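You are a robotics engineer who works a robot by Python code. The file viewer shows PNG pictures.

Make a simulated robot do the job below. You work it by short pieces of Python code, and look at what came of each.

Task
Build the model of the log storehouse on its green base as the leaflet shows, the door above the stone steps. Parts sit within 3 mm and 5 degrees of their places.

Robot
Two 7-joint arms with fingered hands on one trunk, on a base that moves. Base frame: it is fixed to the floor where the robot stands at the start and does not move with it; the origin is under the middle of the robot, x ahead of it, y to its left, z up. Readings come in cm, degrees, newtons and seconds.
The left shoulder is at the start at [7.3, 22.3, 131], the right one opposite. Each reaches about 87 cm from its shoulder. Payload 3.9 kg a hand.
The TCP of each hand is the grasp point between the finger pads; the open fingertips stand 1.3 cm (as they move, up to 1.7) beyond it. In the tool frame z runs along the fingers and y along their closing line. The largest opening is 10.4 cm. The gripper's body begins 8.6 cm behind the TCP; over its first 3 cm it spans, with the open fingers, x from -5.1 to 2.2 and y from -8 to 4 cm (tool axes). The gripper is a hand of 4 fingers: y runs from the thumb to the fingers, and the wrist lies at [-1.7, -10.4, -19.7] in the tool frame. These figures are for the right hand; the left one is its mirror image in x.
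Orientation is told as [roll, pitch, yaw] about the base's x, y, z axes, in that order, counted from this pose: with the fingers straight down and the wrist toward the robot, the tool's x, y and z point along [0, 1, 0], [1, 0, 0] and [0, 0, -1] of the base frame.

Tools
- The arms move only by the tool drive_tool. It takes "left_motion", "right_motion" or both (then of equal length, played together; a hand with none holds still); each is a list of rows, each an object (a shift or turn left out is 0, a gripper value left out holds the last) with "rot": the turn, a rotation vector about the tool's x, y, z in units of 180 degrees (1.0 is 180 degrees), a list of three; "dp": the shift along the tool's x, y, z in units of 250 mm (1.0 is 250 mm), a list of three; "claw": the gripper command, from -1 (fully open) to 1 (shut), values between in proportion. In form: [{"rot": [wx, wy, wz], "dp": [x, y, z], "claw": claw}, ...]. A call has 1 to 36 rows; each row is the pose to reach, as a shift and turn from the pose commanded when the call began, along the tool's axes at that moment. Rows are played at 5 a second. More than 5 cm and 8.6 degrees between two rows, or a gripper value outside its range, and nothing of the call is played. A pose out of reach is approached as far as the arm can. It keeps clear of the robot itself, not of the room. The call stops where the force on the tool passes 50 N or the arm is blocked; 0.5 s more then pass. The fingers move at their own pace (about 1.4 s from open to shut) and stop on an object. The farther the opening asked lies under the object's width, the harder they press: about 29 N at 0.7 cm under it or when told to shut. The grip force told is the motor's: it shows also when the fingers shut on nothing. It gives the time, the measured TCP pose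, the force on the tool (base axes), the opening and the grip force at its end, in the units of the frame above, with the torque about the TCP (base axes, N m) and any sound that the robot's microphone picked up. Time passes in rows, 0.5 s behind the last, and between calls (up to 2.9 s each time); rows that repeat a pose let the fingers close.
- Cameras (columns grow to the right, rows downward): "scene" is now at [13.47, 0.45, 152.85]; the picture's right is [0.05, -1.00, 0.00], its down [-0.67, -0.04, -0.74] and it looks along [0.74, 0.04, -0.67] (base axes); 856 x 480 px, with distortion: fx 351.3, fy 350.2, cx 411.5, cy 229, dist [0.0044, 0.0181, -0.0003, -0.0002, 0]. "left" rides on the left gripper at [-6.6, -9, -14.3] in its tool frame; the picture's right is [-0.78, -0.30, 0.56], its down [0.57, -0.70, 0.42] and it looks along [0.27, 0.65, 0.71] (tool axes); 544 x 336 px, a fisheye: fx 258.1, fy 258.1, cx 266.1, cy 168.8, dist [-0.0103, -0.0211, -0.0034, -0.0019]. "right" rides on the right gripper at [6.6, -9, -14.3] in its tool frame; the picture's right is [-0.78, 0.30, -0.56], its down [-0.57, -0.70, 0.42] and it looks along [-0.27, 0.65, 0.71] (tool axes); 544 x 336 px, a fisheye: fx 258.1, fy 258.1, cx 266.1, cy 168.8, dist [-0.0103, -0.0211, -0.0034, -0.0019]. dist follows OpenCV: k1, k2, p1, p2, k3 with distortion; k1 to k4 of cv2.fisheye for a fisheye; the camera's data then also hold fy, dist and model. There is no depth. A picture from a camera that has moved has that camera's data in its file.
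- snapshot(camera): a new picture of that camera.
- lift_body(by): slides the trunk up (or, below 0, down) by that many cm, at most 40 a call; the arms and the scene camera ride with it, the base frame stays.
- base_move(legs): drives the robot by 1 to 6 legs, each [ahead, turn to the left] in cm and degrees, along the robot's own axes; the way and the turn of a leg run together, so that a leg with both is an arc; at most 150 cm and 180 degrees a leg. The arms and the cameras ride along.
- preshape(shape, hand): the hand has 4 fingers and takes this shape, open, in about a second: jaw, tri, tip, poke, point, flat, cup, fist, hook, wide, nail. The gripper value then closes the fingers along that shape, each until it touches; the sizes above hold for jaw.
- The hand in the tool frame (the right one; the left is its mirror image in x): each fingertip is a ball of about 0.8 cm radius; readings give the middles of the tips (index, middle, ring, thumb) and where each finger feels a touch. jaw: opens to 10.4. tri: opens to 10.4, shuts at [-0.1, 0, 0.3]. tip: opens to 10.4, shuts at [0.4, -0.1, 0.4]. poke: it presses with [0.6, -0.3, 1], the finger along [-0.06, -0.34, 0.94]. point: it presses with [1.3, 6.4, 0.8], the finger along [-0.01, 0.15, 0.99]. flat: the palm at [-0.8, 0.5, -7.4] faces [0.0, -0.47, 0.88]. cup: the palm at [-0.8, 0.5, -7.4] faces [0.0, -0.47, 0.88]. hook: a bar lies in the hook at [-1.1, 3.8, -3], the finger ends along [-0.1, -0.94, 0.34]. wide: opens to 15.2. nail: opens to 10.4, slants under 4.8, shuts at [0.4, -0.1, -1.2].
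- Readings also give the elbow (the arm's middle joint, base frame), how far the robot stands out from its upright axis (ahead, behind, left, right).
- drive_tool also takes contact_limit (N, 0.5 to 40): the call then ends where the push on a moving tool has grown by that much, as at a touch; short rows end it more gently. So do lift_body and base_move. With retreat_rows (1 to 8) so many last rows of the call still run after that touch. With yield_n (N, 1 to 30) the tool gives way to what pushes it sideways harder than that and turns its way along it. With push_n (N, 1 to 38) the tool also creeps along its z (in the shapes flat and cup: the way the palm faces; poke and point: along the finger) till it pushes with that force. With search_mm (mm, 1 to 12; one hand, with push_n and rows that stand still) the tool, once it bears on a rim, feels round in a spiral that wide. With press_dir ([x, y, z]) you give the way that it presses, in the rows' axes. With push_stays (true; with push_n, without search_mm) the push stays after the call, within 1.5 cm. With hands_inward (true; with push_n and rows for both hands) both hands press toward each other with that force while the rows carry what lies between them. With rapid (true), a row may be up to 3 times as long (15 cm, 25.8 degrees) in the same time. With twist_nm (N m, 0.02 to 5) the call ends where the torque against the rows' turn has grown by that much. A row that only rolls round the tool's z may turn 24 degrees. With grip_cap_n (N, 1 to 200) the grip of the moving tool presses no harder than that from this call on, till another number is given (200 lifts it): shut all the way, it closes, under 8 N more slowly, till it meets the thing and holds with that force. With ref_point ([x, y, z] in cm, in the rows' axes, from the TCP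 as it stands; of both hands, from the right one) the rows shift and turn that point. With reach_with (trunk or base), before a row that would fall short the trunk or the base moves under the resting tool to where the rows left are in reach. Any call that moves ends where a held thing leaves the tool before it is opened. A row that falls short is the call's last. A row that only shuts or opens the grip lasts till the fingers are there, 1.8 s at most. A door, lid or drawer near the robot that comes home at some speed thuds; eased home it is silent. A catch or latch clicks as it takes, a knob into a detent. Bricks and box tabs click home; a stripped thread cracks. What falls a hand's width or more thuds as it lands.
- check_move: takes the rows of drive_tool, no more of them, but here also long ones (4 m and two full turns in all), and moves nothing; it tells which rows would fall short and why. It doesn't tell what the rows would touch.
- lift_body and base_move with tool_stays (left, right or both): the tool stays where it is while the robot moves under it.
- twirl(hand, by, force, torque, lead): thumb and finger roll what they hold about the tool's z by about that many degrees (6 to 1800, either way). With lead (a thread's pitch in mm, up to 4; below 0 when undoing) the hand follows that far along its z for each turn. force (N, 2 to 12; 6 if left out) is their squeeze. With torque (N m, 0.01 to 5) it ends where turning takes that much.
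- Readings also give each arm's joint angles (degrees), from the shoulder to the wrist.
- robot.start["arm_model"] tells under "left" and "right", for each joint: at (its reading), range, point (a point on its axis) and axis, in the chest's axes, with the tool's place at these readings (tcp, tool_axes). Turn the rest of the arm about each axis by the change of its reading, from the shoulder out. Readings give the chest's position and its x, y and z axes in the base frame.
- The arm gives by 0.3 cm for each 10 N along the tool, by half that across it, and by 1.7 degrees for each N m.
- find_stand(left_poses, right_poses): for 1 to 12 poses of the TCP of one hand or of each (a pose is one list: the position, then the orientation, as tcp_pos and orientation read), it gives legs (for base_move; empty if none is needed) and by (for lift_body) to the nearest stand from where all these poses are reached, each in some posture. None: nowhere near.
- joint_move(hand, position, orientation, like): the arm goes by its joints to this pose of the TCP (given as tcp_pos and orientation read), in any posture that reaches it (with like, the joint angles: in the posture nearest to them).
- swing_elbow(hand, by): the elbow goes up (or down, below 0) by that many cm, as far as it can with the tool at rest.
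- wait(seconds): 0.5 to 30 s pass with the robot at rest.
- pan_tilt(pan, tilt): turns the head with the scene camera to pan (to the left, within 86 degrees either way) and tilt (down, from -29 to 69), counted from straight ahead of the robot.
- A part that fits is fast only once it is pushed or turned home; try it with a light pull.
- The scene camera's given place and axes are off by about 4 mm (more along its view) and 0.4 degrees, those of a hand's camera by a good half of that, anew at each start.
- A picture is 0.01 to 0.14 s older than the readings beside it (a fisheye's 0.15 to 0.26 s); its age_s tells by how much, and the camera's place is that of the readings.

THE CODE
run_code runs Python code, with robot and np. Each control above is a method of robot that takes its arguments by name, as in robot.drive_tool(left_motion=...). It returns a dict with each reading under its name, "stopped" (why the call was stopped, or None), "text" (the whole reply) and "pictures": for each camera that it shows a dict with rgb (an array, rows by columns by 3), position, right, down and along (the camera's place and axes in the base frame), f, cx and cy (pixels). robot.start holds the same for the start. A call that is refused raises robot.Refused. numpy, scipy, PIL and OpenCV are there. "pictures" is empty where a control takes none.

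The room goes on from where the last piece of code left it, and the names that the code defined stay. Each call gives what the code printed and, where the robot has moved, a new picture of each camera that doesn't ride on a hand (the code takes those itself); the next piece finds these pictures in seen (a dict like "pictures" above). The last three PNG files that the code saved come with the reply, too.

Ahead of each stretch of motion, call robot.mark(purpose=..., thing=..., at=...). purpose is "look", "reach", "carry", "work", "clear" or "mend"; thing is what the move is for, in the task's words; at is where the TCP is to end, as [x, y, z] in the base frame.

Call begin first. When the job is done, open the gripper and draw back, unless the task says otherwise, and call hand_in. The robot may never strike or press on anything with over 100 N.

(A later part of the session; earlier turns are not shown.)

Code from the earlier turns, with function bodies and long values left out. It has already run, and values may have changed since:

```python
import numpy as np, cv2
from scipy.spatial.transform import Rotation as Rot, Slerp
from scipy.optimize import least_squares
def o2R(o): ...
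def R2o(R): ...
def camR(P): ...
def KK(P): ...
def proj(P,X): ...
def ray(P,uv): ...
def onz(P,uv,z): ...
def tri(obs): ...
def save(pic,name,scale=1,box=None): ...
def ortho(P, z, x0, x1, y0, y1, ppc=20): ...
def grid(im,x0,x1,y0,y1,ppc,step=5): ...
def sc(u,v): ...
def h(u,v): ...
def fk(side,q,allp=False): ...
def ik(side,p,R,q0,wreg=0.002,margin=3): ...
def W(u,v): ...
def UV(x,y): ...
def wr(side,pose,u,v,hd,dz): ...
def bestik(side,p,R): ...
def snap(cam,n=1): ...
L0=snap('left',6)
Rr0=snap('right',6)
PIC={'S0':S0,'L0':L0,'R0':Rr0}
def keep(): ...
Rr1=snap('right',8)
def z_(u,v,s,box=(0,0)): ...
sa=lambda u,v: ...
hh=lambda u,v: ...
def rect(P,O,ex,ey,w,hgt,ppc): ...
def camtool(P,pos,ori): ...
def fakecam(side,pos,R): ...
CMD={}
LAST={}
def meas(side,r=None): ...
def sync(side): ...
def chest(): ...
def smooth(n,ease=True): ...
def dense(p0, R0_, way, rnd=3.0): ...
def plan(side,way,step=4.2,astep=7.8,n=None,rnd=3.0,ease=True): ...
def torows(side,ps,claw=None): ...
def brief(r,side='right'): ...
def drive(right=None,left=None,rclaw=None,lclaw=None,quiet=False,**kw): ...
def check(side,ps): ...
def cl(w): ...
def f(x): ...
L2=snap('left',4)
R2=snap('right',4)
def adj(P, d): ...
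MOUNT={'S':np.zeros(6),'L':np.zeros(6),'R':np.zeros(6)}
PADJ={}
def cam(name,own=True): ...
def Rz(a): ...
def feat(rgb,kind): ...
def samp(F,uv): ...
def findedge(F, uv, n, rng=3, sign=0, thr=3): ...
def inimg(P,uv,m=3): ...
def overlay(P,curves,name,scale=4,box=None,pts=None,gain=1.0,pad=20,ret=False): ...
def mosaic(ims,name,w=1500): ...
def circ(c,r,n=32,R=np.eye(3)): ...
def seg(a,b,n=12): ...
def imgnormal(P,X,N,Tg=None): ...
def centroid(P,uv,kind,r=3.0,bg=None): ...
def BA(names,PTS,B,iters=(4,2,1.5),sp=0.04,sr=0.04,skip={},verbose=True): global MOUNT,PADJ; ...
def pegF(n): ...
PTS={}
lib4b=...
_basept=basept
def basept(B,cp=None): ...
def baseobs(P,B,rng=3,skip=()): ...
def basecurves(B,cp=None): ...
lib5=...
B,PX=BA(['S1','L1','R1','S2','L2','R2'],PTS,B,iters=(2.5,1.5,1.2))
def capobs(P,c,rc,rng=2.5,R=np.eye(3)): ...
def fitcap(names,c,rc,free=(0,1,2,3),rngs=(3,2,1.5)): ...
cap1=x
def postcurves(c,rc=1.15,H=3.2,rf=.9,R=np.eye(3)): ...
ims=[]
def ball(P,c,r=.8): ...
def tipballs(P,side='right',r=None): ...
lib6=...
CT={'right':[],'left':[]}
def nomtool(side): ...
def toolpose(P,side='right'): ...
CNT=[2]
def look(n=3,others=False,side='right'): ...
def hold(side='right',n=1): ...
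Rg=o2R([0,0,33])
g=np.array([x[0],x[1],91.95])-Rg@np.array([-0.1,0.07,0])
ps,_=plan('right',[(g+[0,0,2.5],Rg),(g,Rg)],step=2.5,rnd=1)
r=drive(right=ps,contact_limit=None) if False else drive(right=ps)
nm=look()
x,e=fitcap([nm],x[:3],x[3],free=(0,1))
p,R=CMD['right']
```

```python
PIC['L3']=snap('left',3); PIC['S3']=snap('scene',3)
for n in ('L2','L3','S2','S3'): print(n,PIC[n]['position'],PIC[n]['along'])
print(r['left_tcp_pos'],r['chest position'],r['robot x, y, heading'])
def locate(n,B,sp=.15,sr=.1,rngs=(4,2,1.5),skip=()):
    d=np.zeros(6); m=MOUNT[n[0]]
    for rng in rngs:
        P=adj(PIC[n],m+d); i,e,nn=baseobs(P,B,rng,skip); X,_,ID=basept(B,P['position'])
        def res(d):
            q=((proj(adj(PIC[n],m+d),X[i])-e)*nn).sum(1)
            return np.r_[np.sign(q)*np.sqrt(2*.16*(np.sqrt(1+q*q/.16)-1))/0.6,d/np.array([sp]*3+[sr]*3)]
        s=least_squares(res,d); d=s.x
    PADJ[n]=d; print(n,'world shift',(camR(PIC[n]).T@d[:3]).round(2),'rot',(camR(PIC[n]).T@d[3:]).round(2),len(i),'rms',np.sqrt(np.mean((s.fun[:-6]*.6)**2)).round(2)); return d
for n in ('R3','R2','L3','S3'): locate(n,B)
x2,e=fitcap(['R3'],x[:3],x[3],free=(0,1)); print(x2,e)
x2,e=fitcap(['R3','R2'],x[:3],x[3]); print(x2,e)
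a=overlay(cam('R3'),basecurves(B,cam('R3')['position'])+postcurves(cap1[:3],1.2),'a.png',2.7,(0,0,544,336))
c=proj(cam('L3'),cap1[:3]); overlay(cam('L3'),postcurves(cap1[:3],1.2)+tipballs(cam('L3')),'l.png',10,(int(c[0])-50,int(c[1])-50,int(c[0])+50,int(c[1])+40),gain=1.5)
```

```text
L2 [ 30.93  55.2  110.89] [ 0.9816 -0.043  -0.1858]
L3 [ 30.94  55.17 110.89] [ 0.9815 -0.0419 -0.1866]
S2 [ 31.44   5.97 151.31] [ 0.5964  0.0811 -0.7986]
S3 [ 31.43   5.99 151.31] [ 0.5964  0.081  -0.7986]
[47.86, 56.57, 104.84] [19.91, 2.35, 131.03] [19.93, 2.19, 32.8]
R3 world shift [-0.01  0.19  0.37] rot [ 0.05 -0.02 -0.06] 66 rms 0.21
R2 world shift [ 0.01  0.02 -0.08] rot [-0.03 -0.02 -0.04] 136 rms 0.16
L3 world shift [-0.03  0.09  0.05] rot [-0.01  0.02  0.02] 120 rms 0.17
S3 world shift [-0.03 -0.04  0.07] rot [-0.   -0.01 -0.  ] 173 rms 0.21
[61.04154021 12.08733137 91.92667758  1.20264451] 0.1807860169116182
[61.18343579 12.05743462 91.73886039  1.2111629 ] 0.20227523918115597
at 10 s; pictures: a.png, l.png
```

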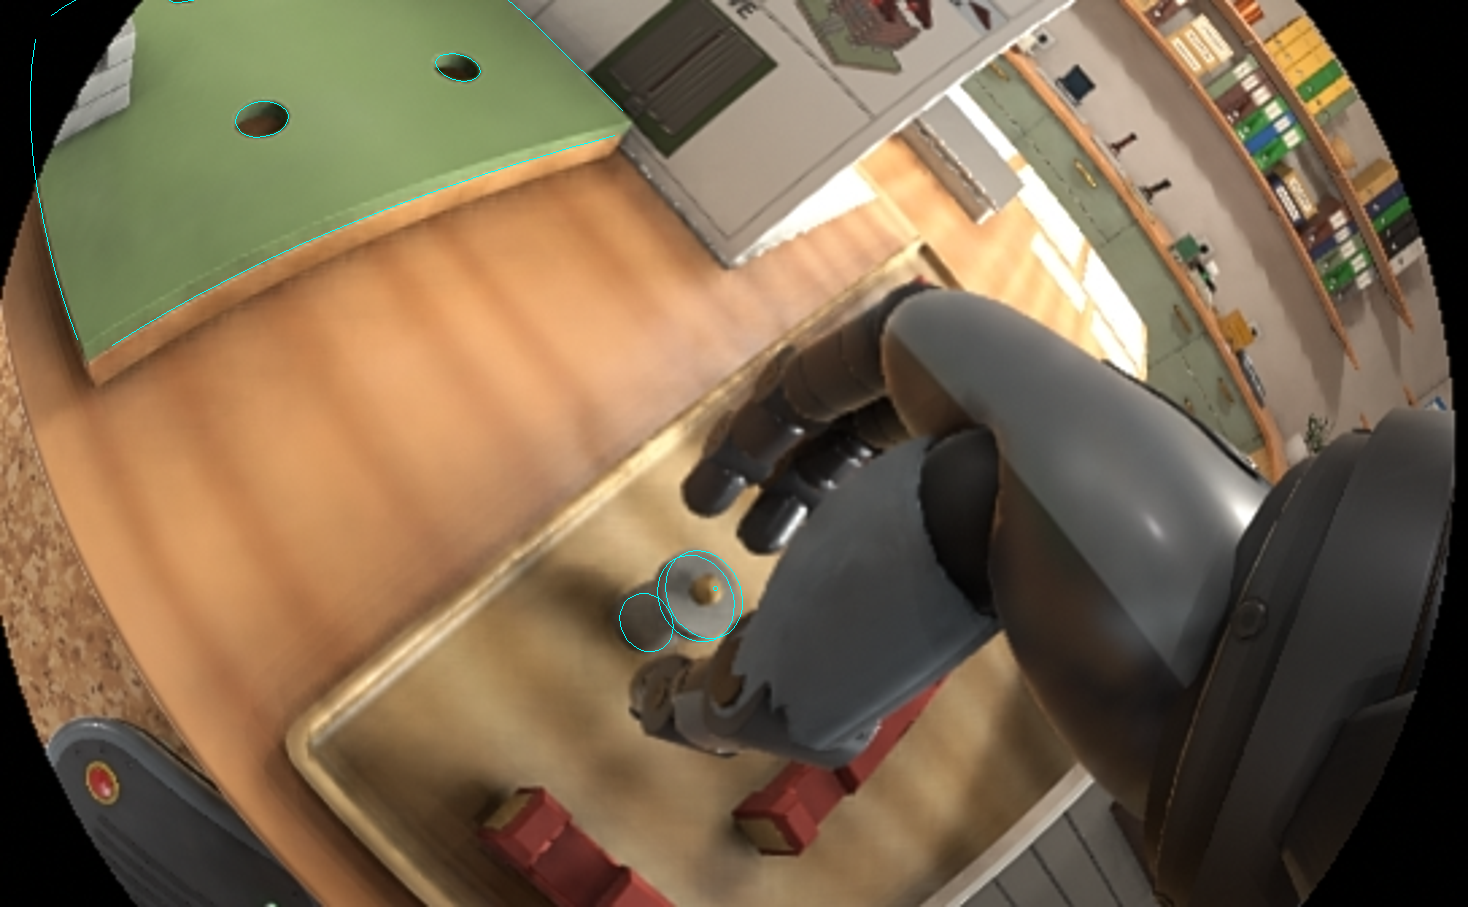

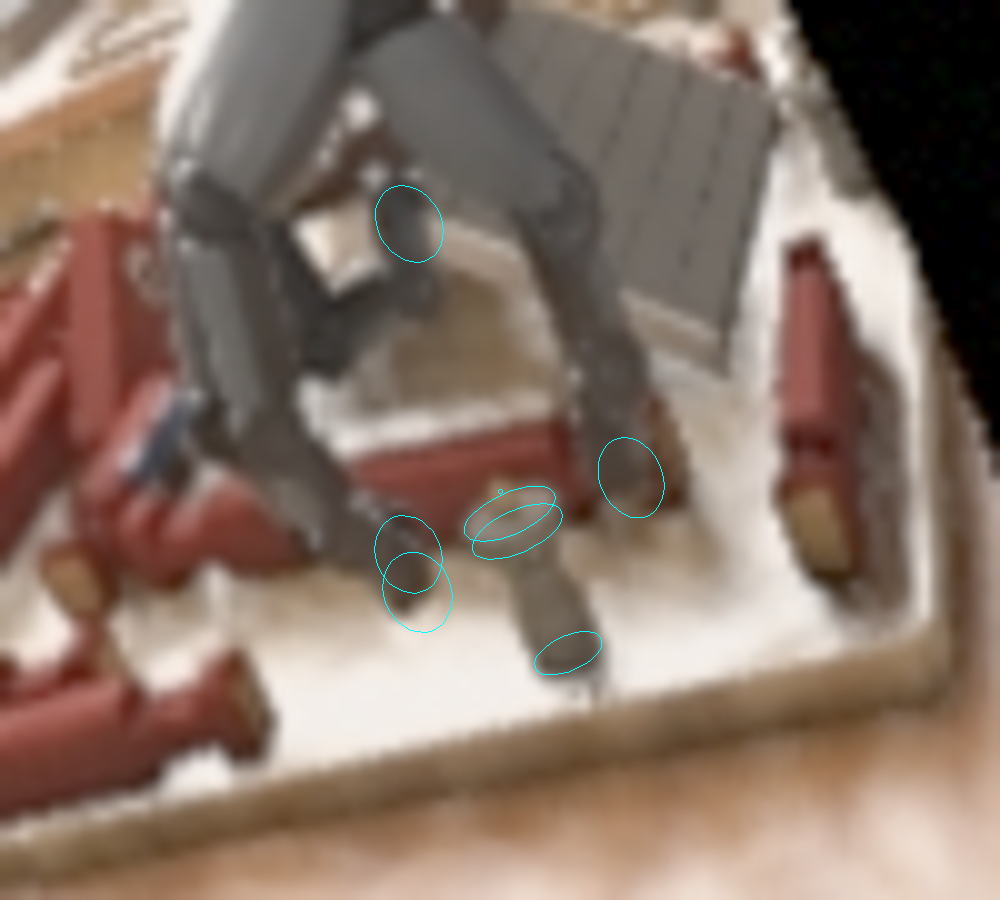

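```python
nm=look(); print(PIC[nm]['age_s'],PIC['R3']['age_s'],PIC[nm]['position'],PIC['R3']['position'],np.abs(PIC[nm]['rgb'].astype(int)-PIC['R3']['rgb']).mean())
locate(nm,B)
x2,e=fitcap([nm],x[:3],x[3],free=(0,1)); print(x2,e)
overlay(cam(nm),postcurves(x2[:3],x2[3]),'b.png',7,(190,150,340,300),gain=1.4)
```

```text
R4 tool [61.01 11.88 91.86] [-2.000e-02  7.000e-02  3.286e+01]  vs cmd [ 0. -0.  0.] [0.   0.01 0.01]
0.197 0.197 [ 49.89  12.57 106.2 ] [ 49.89  12.57 106.2 ] 3.7220562704248366
R4 world shift [-0.02  0.18  0.38] rot [ 0.05 -0.03 -0.06] 66 rms 0.21
[60.78573897 12.08954399 91.92667758  1.20264451] 0.30878074691429724
at 10 s; pictures: b.png
```

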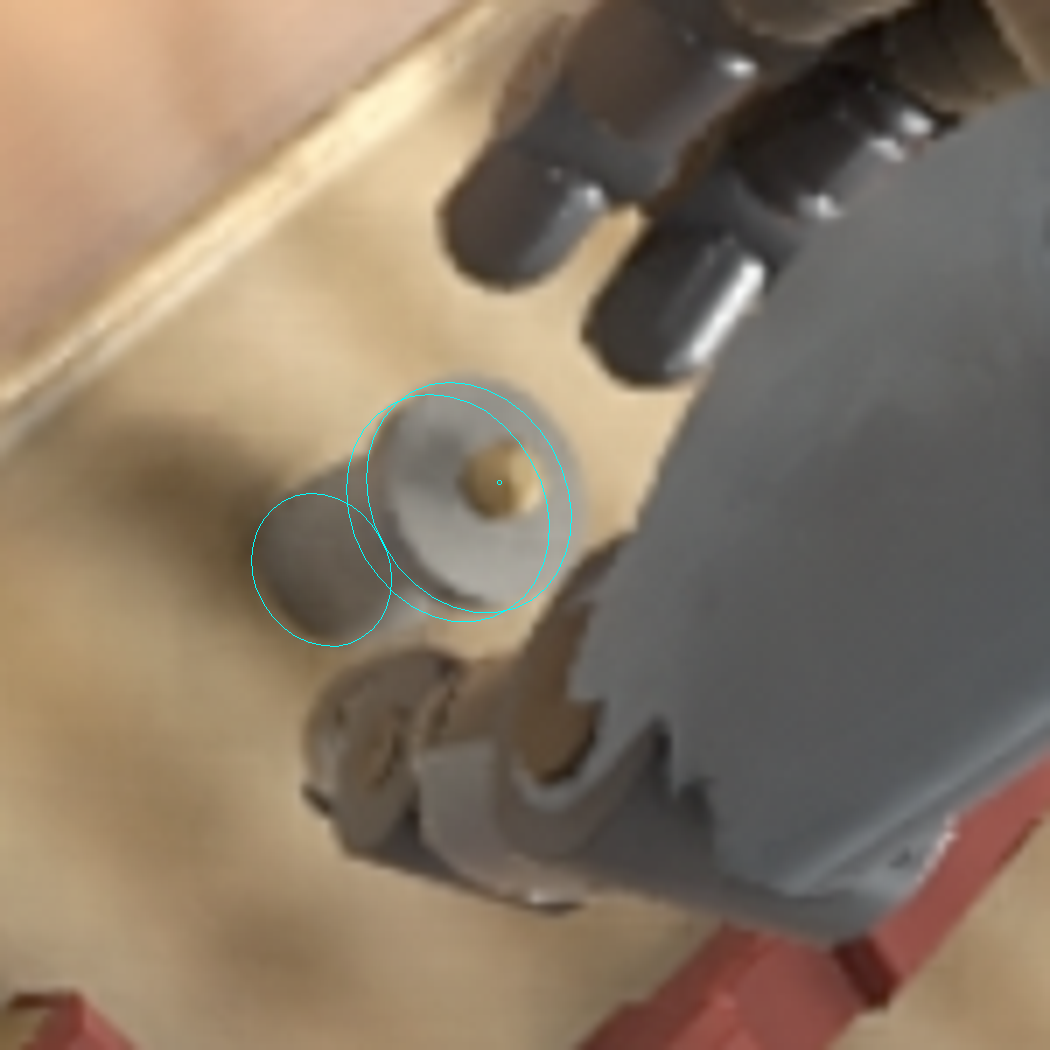

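```python
PADJ['R4']=np.zeros(6)
c=centroid(PIC['R4'],z_(500,480,7,(190,150)),pegF('R4'),r=7); print(c)
PTS['p1'].append(('R4',c))
B2,PX2=BA(['S1','L1','R1','S2','L2','R2','R4','L3'],PTS,B,iters=(4,2,1.2),sp=.06,sr=.06)
for n,rr in (('R4',r),):
    cp,cR=chest(); T,RT=fk('right',rr['right_joint angles']); print(cp+cR@T)
```

```text
[265.12658414 218.54422674]
S [ 0.44  0.17 -0.18 -0.2   0.15 -0.05] +- [0.16 0.17 0.14 0.13 0.13 0.1 ]
L [-0.14  0.14 -0.03 -0.32  0.25 -0.39] +- [0.12 0.1  0.1  0.1  0.12 0.08]
R [ 0.2  -0.07  0.05 -0.46  0.05 -0.15] +- [0.09 0.12 0.1  0.11 0.1  0.08]
B [57.844 38.438 90.29  15.405  4.511  5.501  1.001 13.226 10.817 11.005
  0.64 ] +- [0.075 0.093 0.119 0.111 0.012 0.013 0.006 0.03  0.027 0.024 0.039]
S1 [ 0.   -0.    0.    0.    0.01 -0.01] (172, 0.28)
L1 [ 0.08  0.02  0.04 -0.02  0.03 -0.01] (154, 0.2)
R1 [-0.01  0.04 -0.02 -0.   -0.03 -0.04] (88, 0.19)
S2 [ 0.02 -0.01 -0.    0.02  0.01  0.01] (171, 0.27)
L2 [-0.04 -0.02 -0.03  0.    0.   -0.02] (121, 0.19)
R2 [-0.07  0.11  0.13 -0.08  0.01 -0.01] (136, 0.2)
R4 [ 0.08 -0.16 -0.11  0.05  0.    0.03] (66, 0.19)
L3 [-0.04  0.02 -0.   -0.01 -0.02  0.  ] (123, 0.19)
L0 [-0.01  0.   -0.01  0.    0.   -0.  ] 
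R0 [ 0.02 -0.    0.01 -0.    0.02  0.01] 
S0 [-0.01  0.02  0.   -0.03 -0.01 -0.01] 
p1 [61.28 11.79 92.32] [[-0.0, 0.2], [-0.1, 0.1], [0.0, -0.1], [0.2, 0.0], [-0.1, 0.2], [-0.3, 0.2], [-0.2, -0.1], [0.3, -0.0]]
p2 [ 59.34 -14.7   92.47] [[0.1, -0.0], [0.0, 0.0], [0.0, -0.1], [-0.1, 0.1]]
p3 [ 60.79 -20.04  92.41] [[-0.1, -0.0], [0.1, -0.1], [0.1, 0.2], [-0.2, -0.1]]
[61.11880535 11.90573447 91.86242966]
at 10 s; pictures: none, as the robot has not moved
```

```python
r=robot.wait(seconds=0.5); LAST['r']=r; brief(r)
nm=look(); print(PIC[nm]['age_s'],PIC[nm]['position'],np.abs(PIC[nm]['rgb'].astype(int)-PIC['R4']['rgb']).mean())
c=centroid(PIC[nm],z_(500,480,7,(190,150)),pegF(nm),r=7); print(c)
locate(nm,B2)
```

```text
t 10.0 stop None | right [61.06, 11.85, 91.92] [0.0, 0.0, 32.9] F [-0.6, 0.3, -1.4] T [-0.02, 0.01, -0.01] w 4.24 f 0.0
   q [-16.1, 28.3, -38.2, 132.0, -13.3, -74.0, 44.0] elbow [38.79, -26.21, 105.16] tips [[0.88, 2.9, 0.4], [-1.07, 2.89, 0.3], [-2.9, -0.66, -5.42], [0.11, -3.01, 0.27]] chest z 131.03
   > left_mean force: [-0.22, 0.13, 0.13]
   > right_mean force: [-0.12, 0.08, -0.12]
R5 tool [61.01 11.88 91.9 ] [1.000e-02 1.000e-02 3.286e+01]  vs cmd [0.   0.   0.05] [ 0.06 -0.03 -0.  ]
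0.206 [ 49.88  12.56 106.24] 4.329266602474323
[268.49217588 215.99186303]
R5 world shift [ 0.01  0.08 -0.22] rot [-0.04  0.03 -0.03] 64 rms 0.18
at 10 s; pictures: scene
```

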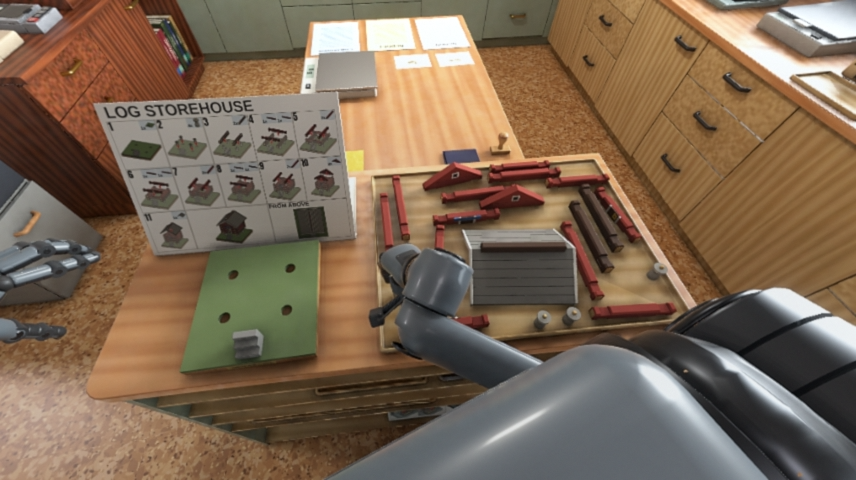

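```python
STALE={'R2':.4,'L2':.4,'R4':.5,'R3':.5,'R1':.1,'L1':.1,'S1':.08}
lib5=lib5.replace("out.append(x[npnt:]/np.tile([sp]*3+[sr]*3,len(alln)))","out.append(x[npnt:]/np.concatenate([[STALE.get(n,sp)]*3+[STALE.get(n,sr)]*3 for n in alln]))")
exec(lib5)
PTS['p1']=[o for o in PTS['p1'] if o[0]!='R4']+[('R5',c)]
B,PX=BA(['S1','L1','R1','S2','L2','R2','R5','L3'],PTS,B,iters=(4,2,1.2),sp=.06,sr=.06)
x,e=fitcap(['R5','R2','R1','L1','L0','S1','R0','S0'],PX['p1']-[0,0,.45],1.2); print(x,e); cap1=x
x2,e=fitcap(['R5'],x[:3],x[3],free=(0,1)); print(x2,e)
def vtool(n):
    # tool pose that goes with the picture's own fitted shift
    return toolpose(adj(PIC[n],PADJ.get(n,np.zeros(6))))
p,R=vtool('R5'); print(p,'in tool',R.T@(x2[:3]-p))
def tipb(n): 
    p,R=vtool(n); return [ball(cam(n),p+R@t,.7) for t in PIC[n]['tips'][[0,1,3]]]
overlay(cam('R5'),postcurves(x2[:3],x2[3])+tipb('R5'),'b.png',7,(190,150,340,300),gain=1.4)
```

```text
S [ 0.38  0.17 -0.05 -0.2   0.11 -0.04] +- [0.17 0.18 0.15 0.13 0.13 0.1 ]
L [-0.13  0.11 -0.01 -0.33  0.18 -0.37] +- [0.13 0.11 0.12 0.11 0.13 0.09]
R [ 0.07 -0.07  0.19 -0.36 -0.07 -0.08] +- [0.11 0.13 0.12 0.12 0.12 0.1 ]
B [57.799 38.444 90.407 15.417  4.494  5.485  0.998 13.178 10.774 10.966
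  0.66 ] +- [0.098 0.108 0.131 0.12  0.013 0.014 0.006 0.033 0.031 0.027 0.038]
S1 [ 0.02 -0.    0.01  0.    0.03 -0.02] (172, 0.28)
L1 [ 0.11  0.03  0.05 -0.03  0.05 -0.03] (154, 0.2)
R1 [ 0.01  0.06 -0.04 -0.01 -0.03 -0.06] (88, 0.18)
S2 [ 0.02 -0.01 -0.01  0.02  0.01  0.01] (171, 0.27)
L2 [-0.16 -0.14 -0.06 -0.1   0.17 -0.02] (121, 0.16)
R2 [-0.    0.09  0.06 -0.05  0.07  0.01] (136, 0.17)
R5 [-0.02 -0.02  0.03 -0.03 -0.    0.  ] (64, 0.21)
L3 [-0.02 -0.02 -0.01  0.    0.   -0.02] (123, 0.19)
L0 [-0.03  0.03 -0.   -0.01 -0.01  0.  ] 
R0 [ 0.02 -0.01 -0.    0.01  0.01  0.01] 
S0 [-0.01  0.02  0.   -0.02 -0.02 -0.  ] 
p1 [61.24 11.9  92.41] [[-0.0, 0.2], [-0.2, 0.2], [-0.0, -0.2], [0.1, 0.1], [-0.1, 0.2], [0.1, 0.2], [-0.2, -0.2], [0.1, 0.0]]
p2 [ 59.31 -14.53  92.54] [[0.1, -0.0], [0.0, 0.0], [0.0, -0.1], [-0.0, 0.1]]
p3 [ 60.75 -19.84  92.49] [[-0.1, -0.0], [0.1, -0.2], [0.1, 0.2], [-0.2, -0.1]]
[61.10131927 12.00825829 91.95939227  1.19693899] 0.1703613811196096
[61.09280673 12.02741291 91.95939227  1.19693899] 0.15887873724411836
[61.0184165  11.90308292 91.877078  ] in tool [ 0.06412317  0.12988106 -0.08238095]
at 10 s; pictures: b.png
```

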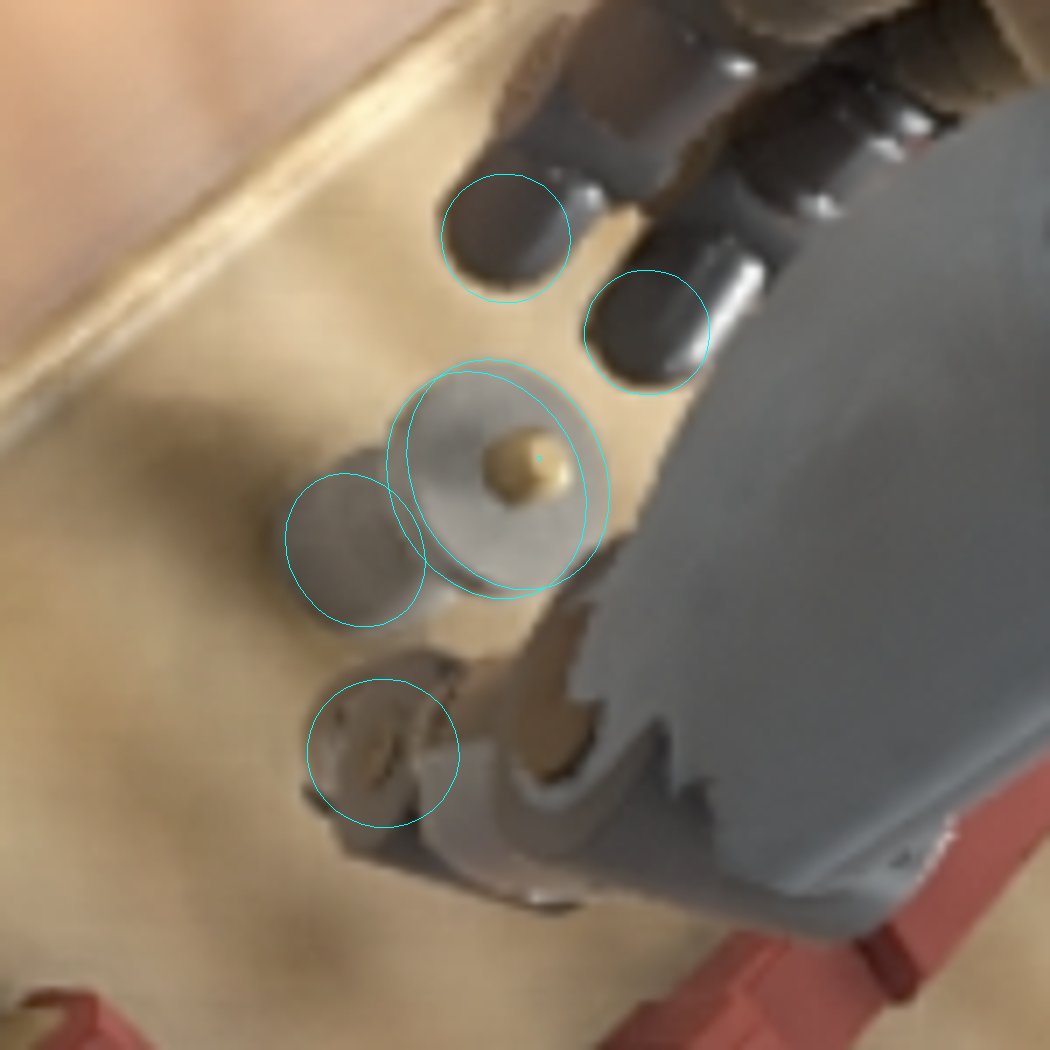

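```python
def smooth(n,ease=True):
    t=np.arange(1,n+1)/n
    if not ease or n<3: return t
    i=np.arange(n); v=np.minimum(1,np.minimum((i+.8)/2.0,(n-i-.6)/2.4)); return np.cumsum(v)/v.sum()
CMD['right']=vtool('R5'); p,R=CMD['right']
g=p+R@np.array([.15,.05,-.1])
r=drive(right=[(g,R)]*2,rclaw=[cl(3.6),1],grip_cap_n=6)
nm=look(others=True); locate(nm,B)
x2,e=fitcap([nm],x[:3],x[3],free=(0,1)); p,R=vtool(nm); print(x2,e,'in tool',R.T@(x2[:3]-p))
a=overlay(cam(nm),postcurves(x2[:3],x2[3])+tipb(nm),None,6,(210,160,330,280),gain=1.4,ret=True)
n2='L'+nm[1:]; c=proj(cam(n2),cap1[:3]); b=overlay(cam(n2),[],None,9,(int(c[0])-40,int(c[1])-40,int(c[0])+40,int(c[1])+40),gain=1.5,ret=True)
mosaic([a,b],'a.png')
```

```text
t 11.7 stop None | right [60.91, 12.0, 92.09] [0.0, 0.0, 32.9] F [0.3, 0.5, 0.5] T [0.01, -0.04, 0.0] w 1.72 f 5.5
   q [-15.9, 28.0, -38.5, 132.0, -13.5, -74.3, 44.0] elbow [38.62, -25.91, 105.18] tips [[0.8, 1.41, 0.34], [-1.14, 1.39, 0.31], [-2.9, -0.66, -5.42], [-0.05, -2.27, 0.27]] chest z 131.03
   > right_touch: [-, [-0.78, 0.76, 0.38], -, [-0.14, -1.31, 0.29]]
   > right joints allow a turn about the tool's z of: [70.0, -310.0]
   meas-cmd [-0.07 -0.06  0.11] [ 0.01 -0.03  0.06]
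R6 tool [60.84 12.09 92.02] [1.000e-02 3.000e-02 3.288e+01]  vs cmd [-0.14  0.03  0.04] [ 0.   -0.01  0.03]
R6 world shift [ 0.09  0.02 -0.03] rot [-0.01 -0.   -0.05] 65 rms 0.16
[61.06233315 11.8881328  91.95939227  1.19693899] 0.23959259827985924 in tool [-0.23993011 -0.00351538  0.02671567]
at 12 s; pictures: scene, a.png
```

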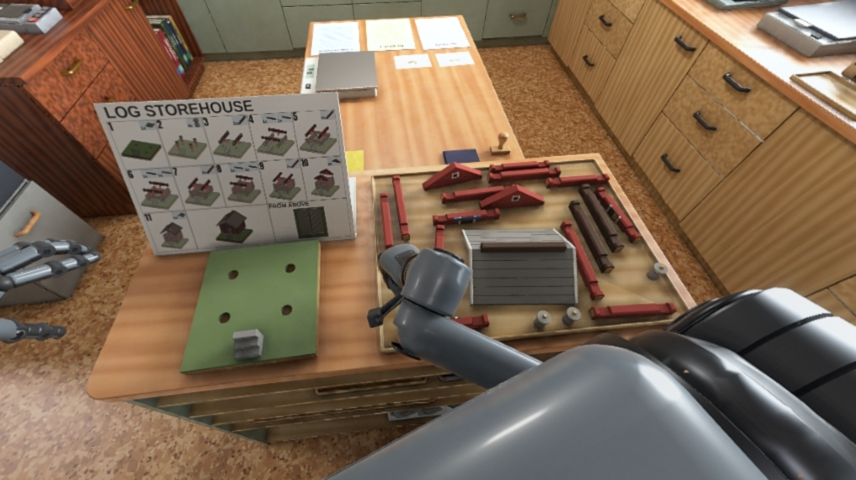

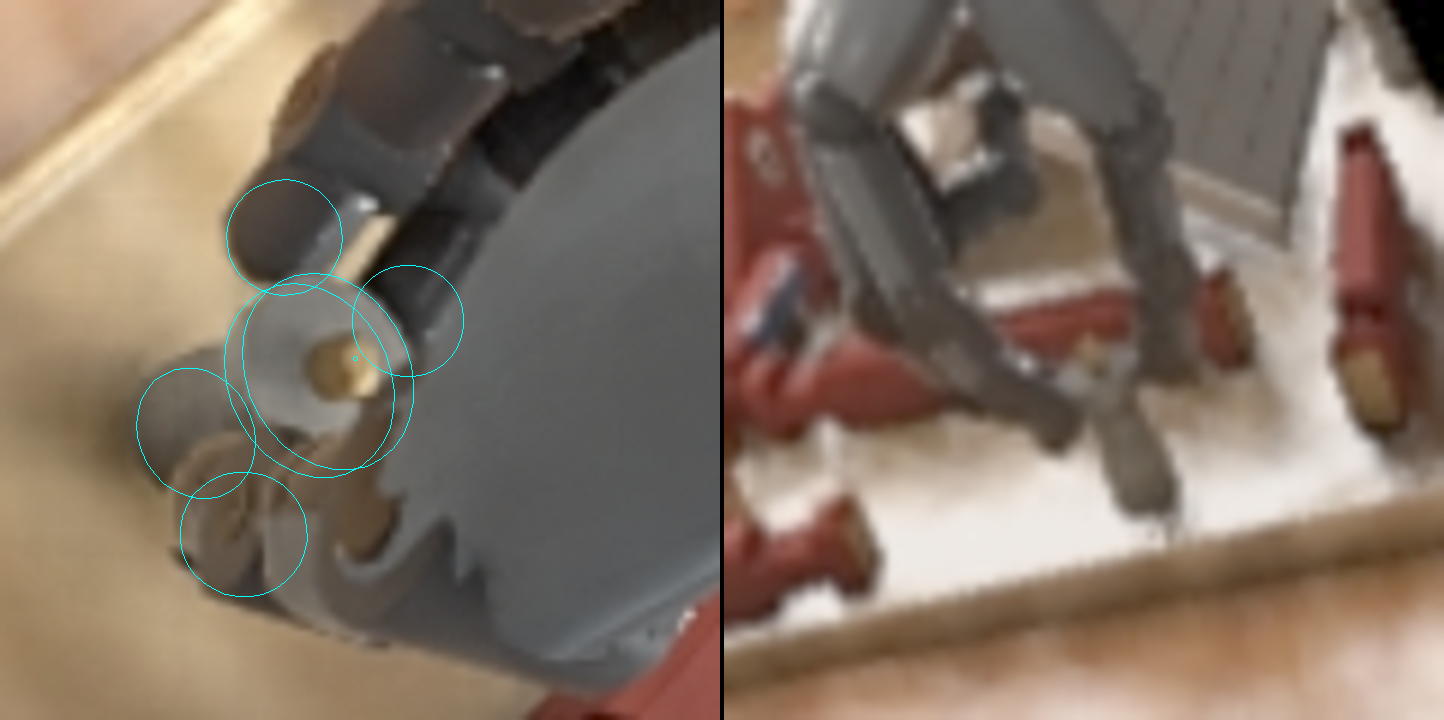

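```python
r=robot.wait(seconds=0.5); LAST['r']=r; brief(r)
nm=look(others=True); locate(nm,B)
x2,e=fitcap([nm],x[:3],x[3],free=(0,1)); p,R=vtool(nm); print(x2,e,'in tool',R.T@(x2[:3]-p))
a=overlay(cam(nm),postcurves(cap1[:3],1.2)+tipb(nm),None,6,(210,160,330,280),gain=1.4,ret=True)
n2='L'+nm[1:]; c=proj(cam(n2),cap1[:3]); b=overlay(cam(n2),postcurves(cap1[:3],1.2),None,9,(int(c[0])-40,int(c[1])-40,int(c[0])+40,int(c[1])+40),gain=1.5,ret=True)
mosaic([a,b],'a.png')
```

```text
t 12.2 stop None | right [60.89, 12.0, 92.09] [0.0, 0.0, 32.9] F [0.9, 0.6, 1.2] T [0.02, 0.02, -0.01] w 1.57 f 4.6
   q [-15.9, 28.0, -38.5, 132.0, -13.5, -74.3, 44.0] elbow [38.62, -25.91, 105.18] tips [[0.74, 1.29, 0.37], [-1.17, 1.55, 0.35], [-2.95, -0.79, -5.75], [0.05, -1.85, 0.3]] chest z 131.03
   > left_mean force: [-0.41, 0.0, -0.54]
   > right_mean force: [-0.4, 0.19, 0.39]
   > right_touch: [[0.54, 0.77, 0.37], [-0.91, 1.02, 0.44], -, [-0.13, -1.29, 0.29]]
R7 tool [60.83 12.07 92.02] [ 0.    0.04 32.88]  vs cmd [-0.02 -0.02  0.  ] [-0.01  0.01  0.  ]
R7 world shift [ 0.11  0.02 -0.04] rot [-0.02  0.   -0.05] 66 rms 0.17
[61.16076474 12.00062937 91.95939227  1.19693899] 0.5731228362240017 in tool [-0.18434156  0.14913025  0.02050476]
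at 12 s; pictures: scene, a.png
```

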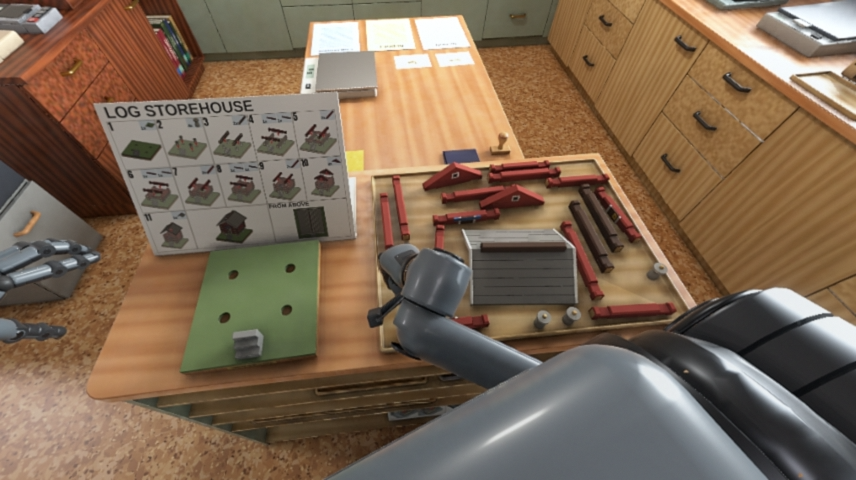

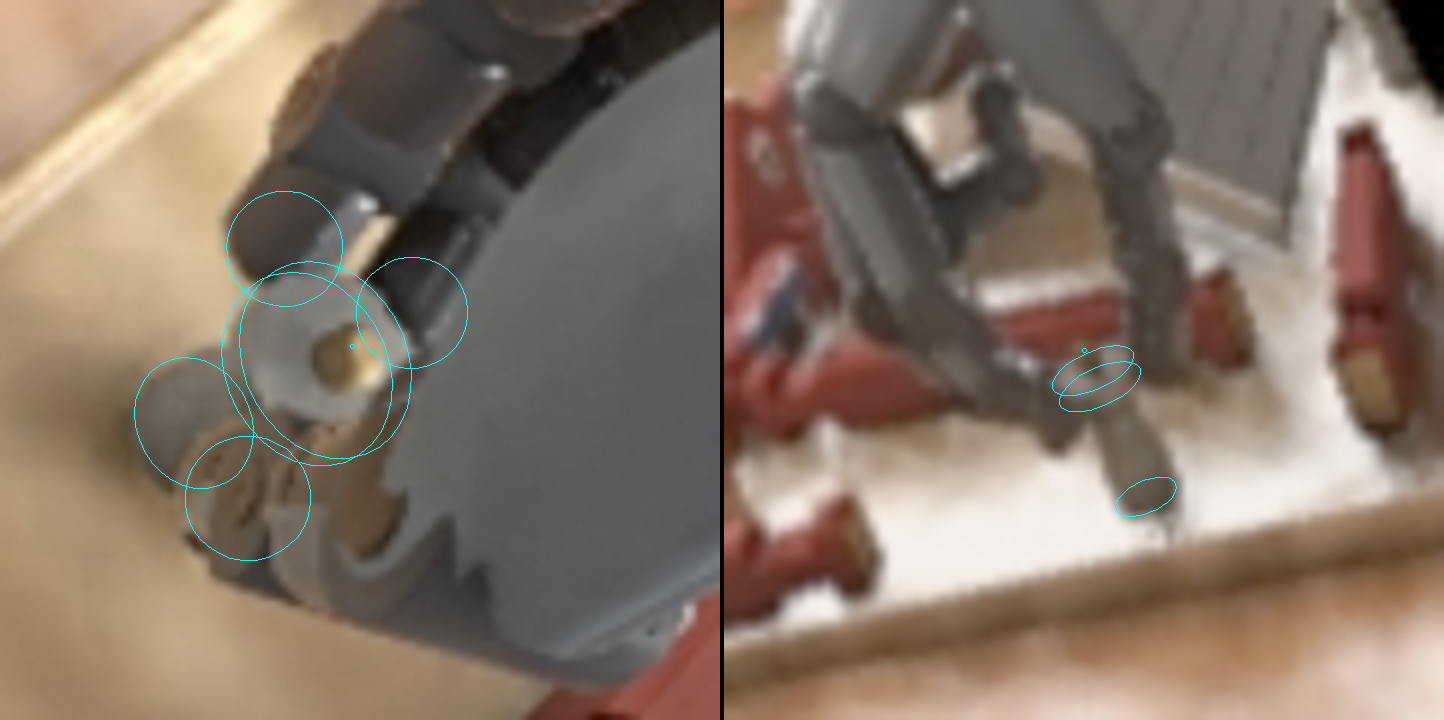

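```python
def Bw(a,b,z=0): return B[:3]+Rz(B[3])@np.array([a,b,z],float)
HOLE={'FL':(-4.5,5.5),'FR':(-4.5,-5.5),'BL':(4.5,5.5),'BR':(4.5,-5.5)}
def go(way,claw=None,settle=1,side='right',chk=False,**kw):
    pk={k:kw.pop(k) for k in ('step','astep','n','rnd','ease') if k in kw}
    ps,ii=plan(side,way,**pk); ps=ps+[ps[-1]]*settle; ii=np.r_[ii,[ii[-1]]*settle]
    c=[claw(i) for i in ii] if callable(claw) else claw
    if chk:
        r=robot.check_move(**{side+'_motion':torows(side,ps)})
        if 'every row is in reach' not in r['text']: print(r['text']); raise Exception('check failed')
    assert len(ps)<=36,len(ps)
    return drive(**{side:ps,side[0]+'claw':c},**kw)
CMD['right']=vtool(nm); p,R=CMD['right']
inh=R.T@(cap1[:3]-p); print(inh)
Rt=o2R([0,0,33]); tgt=Bw(*HOLE['BL'],3.35+1.0)-Rt@inh
robot.mark(purpose='carry',thing='first stone post to the back left socket',at=(tgt-[0,0,2.2]).tolist())
r=go([(p+[0,0,5.5],R),(tgt+[0,0,3],Rt),(tgt,Rt)],chk=True,rnd=2.5)
nm=look(others=True); locate(nm,B); n2='L'+nm[1:]; locate(n2,B)
p,R=vtool(nm); cp_=p+R@inh
a=overlay(cam(nm),postcurves(cp_,1.2,3.3)+basecurves(B)[:4],None,6,(200,160,320,280),gain=1.4,ret=True)
c=proj(cam(n2),cp_-[0,0,2]); b=overlay(cam(n2),postcurves(cp_,1.2,3.3)+basecurves(B)[:4],None,9,(int(c[0])-40,int(c[1])-40,int(c[0])+40,int(c[1])+40),gain=1.5,ret=True)
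mosaic([a,b],'a.png'); save(PIC[nm],'r.png',2.5)
```

```text
[-0.14570469  0.10331371  0.02053708]
t 15.3 stop None | right [60.32, 44.81, 94.82] [0.0, 0.1, 33.3] F [0.3, -0.1, -1.0] T [-0.01, -0.01, 0.01] w 1.54 f 3.9
   q [47.4, 2.9, -63.2, 76.3, 7.9, -80.5, 74.1] elbow [54.35, 3.08, 112.03] tips [[0.74, 1.29, 0.37], [-1.17, 1.55, 0.35], [-3.01, -0.48, -6.12], [-0.1, -2.09, 0.26]] chest z 131.03
   > right_touch: [[0.52, 0.76, 0.44], [-0.95, 0.92, 0.44], -, [-0.12, -1.32, 0.34]]
   > right joints allow a turn about the tool's z of: [30.0, -120.0]
   meas-cmd [-0.19 -0.2   0.04] [-0.05  0.08  0.3 ]
R8 tool [60.15 45.06 94.92] [1.100e-01 2.000e-02 3.333e+01]  vs cmd [-0.36  0.05  0.15] [0.08 0.07 0.33]
R8 world shift [ 0.24 -0.14 -0.21] rot [-0.02 -0.05 -0.04] 88 rms 0.34
L8 world shift [-0.03  0.01  0.06] rot [-0.03  0.03  0.  ] 100 rms 0.19
at 15 s; pictures: scene, a.png, r.png
```

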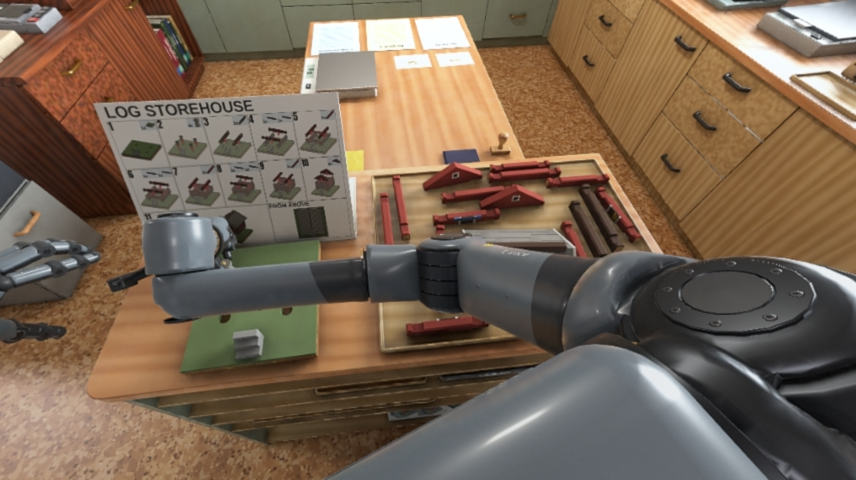

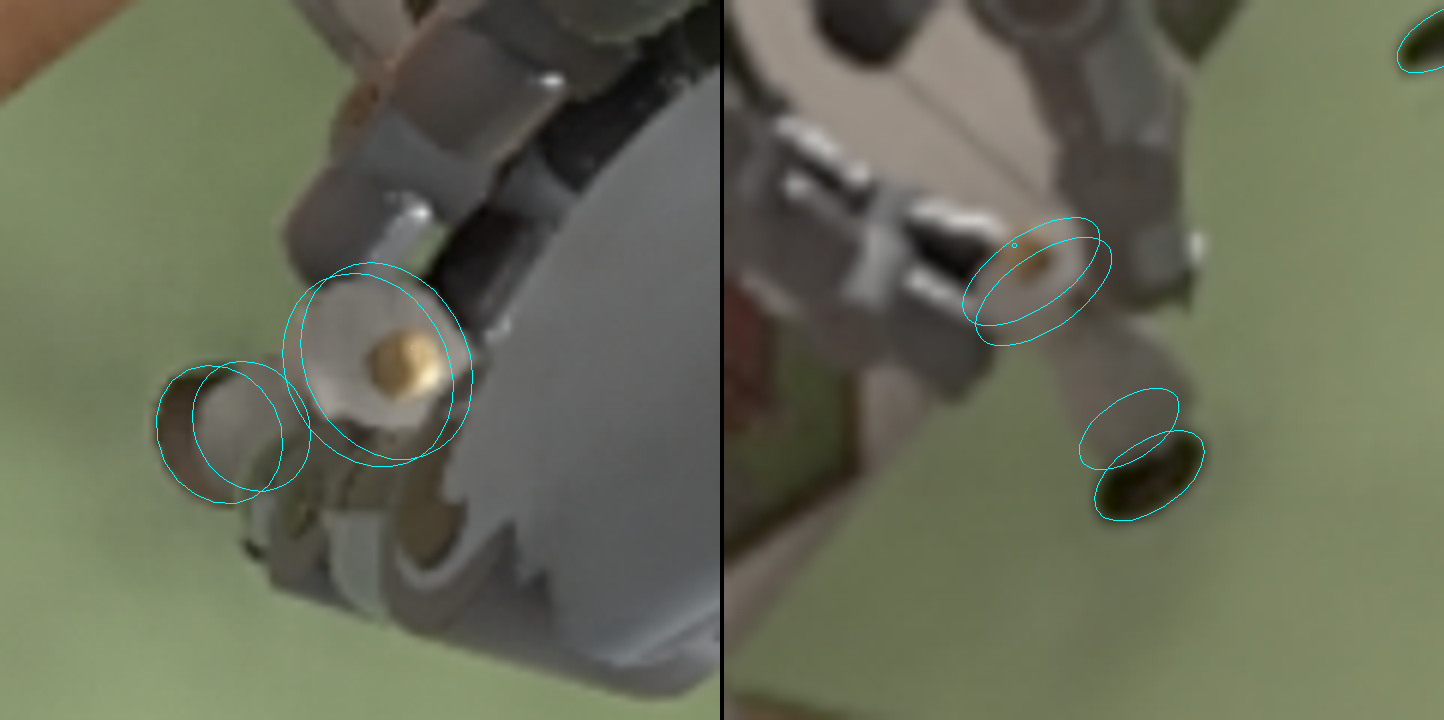

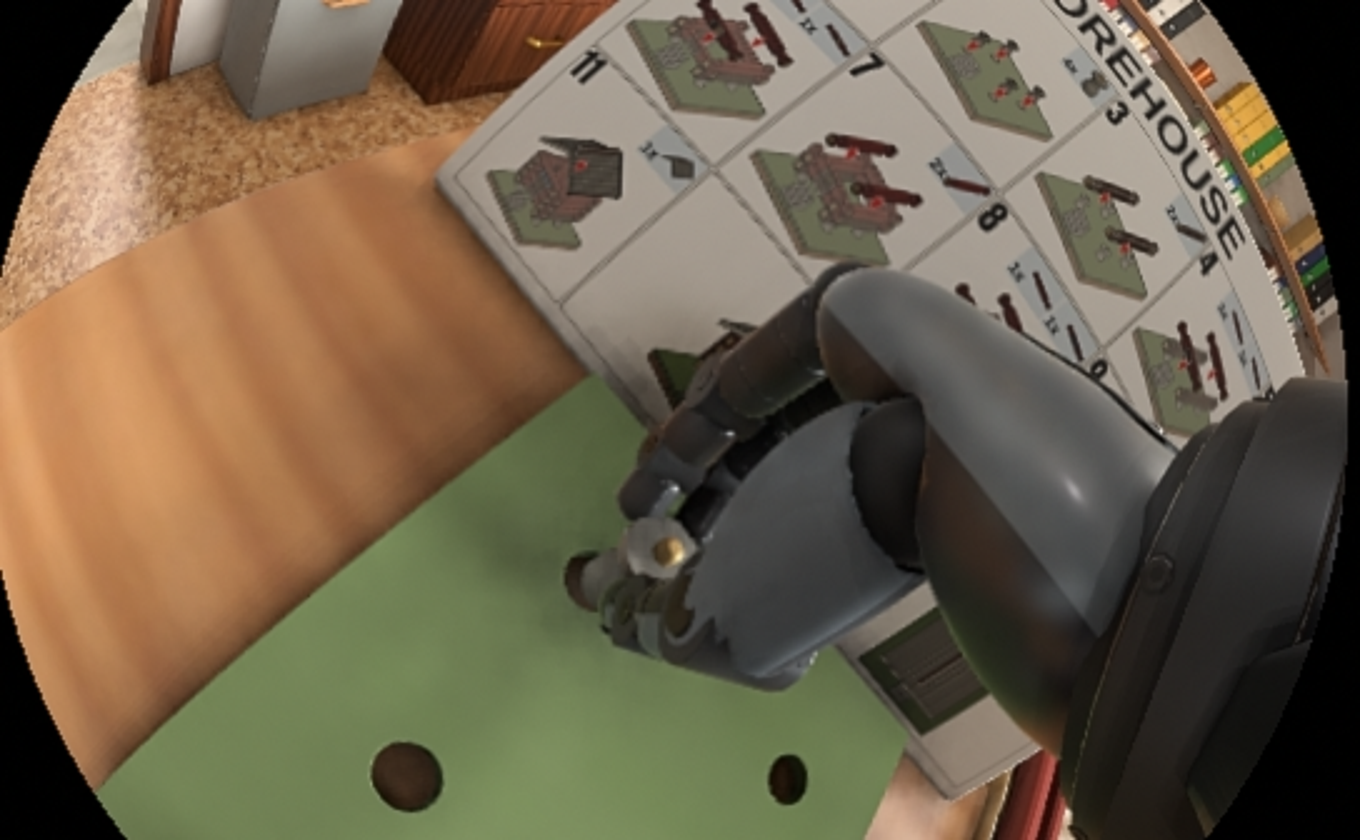

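```python
def stretch(P,box,lo=1,hi=99):
    Q=dict(P); a=P['rgb'].astype(np.float32); c=a[box[1]:box[3],box[0]:box[2]]; l,h_=np.percentile(c,lo),np.percentile(c,hi)
    Q['rgb']=np.clip((a-l)/(h_-l)*255,0,255).astype(np.uint8); return Q
def boxat(P,X,w,h_=None):
    c=proj(P,X); h_=h_ or w; return (int(c[0])-w,int(c[1])-h_,int(c[0])+w,int(c[1])+h_)
PIC[n2]=snap('left',12); PIC[nm].update(rgb=snap('right',8)['rgb'])
bx=boxat(cam(n2),cp_-[0,0,2],24); Q=stretch(cam(n2),bx,3,95)
b1=overlay(Q,[],None,15,bx,ret=True); b2=overlay(Q,postcurves(cp_,1.2,3.3)+[circ(cp_-[0,0,2.1],.95)],None,15,bx,ret=True)
bx=boxat(cam(nm),cp_-[0,0,2.3],24); Q=stretch(cam(nm),bx,1,97)
b3=overlay(Q,[],None,15,bx,ret=True); b4=overlay(Q,postcurves(cp_,1.2,3.3)+[circ(cp_-[0,0,2.1],.95)],None,15,bx,ret=True)
mosaic([b1,b2,b3,b4],'a.png')
print(cp_-Bw(*HOLE['BL']))
```

```text
[-0.10294907 -0.09899669  4.2912895 ]
at 15 s; pictures: a.png
```

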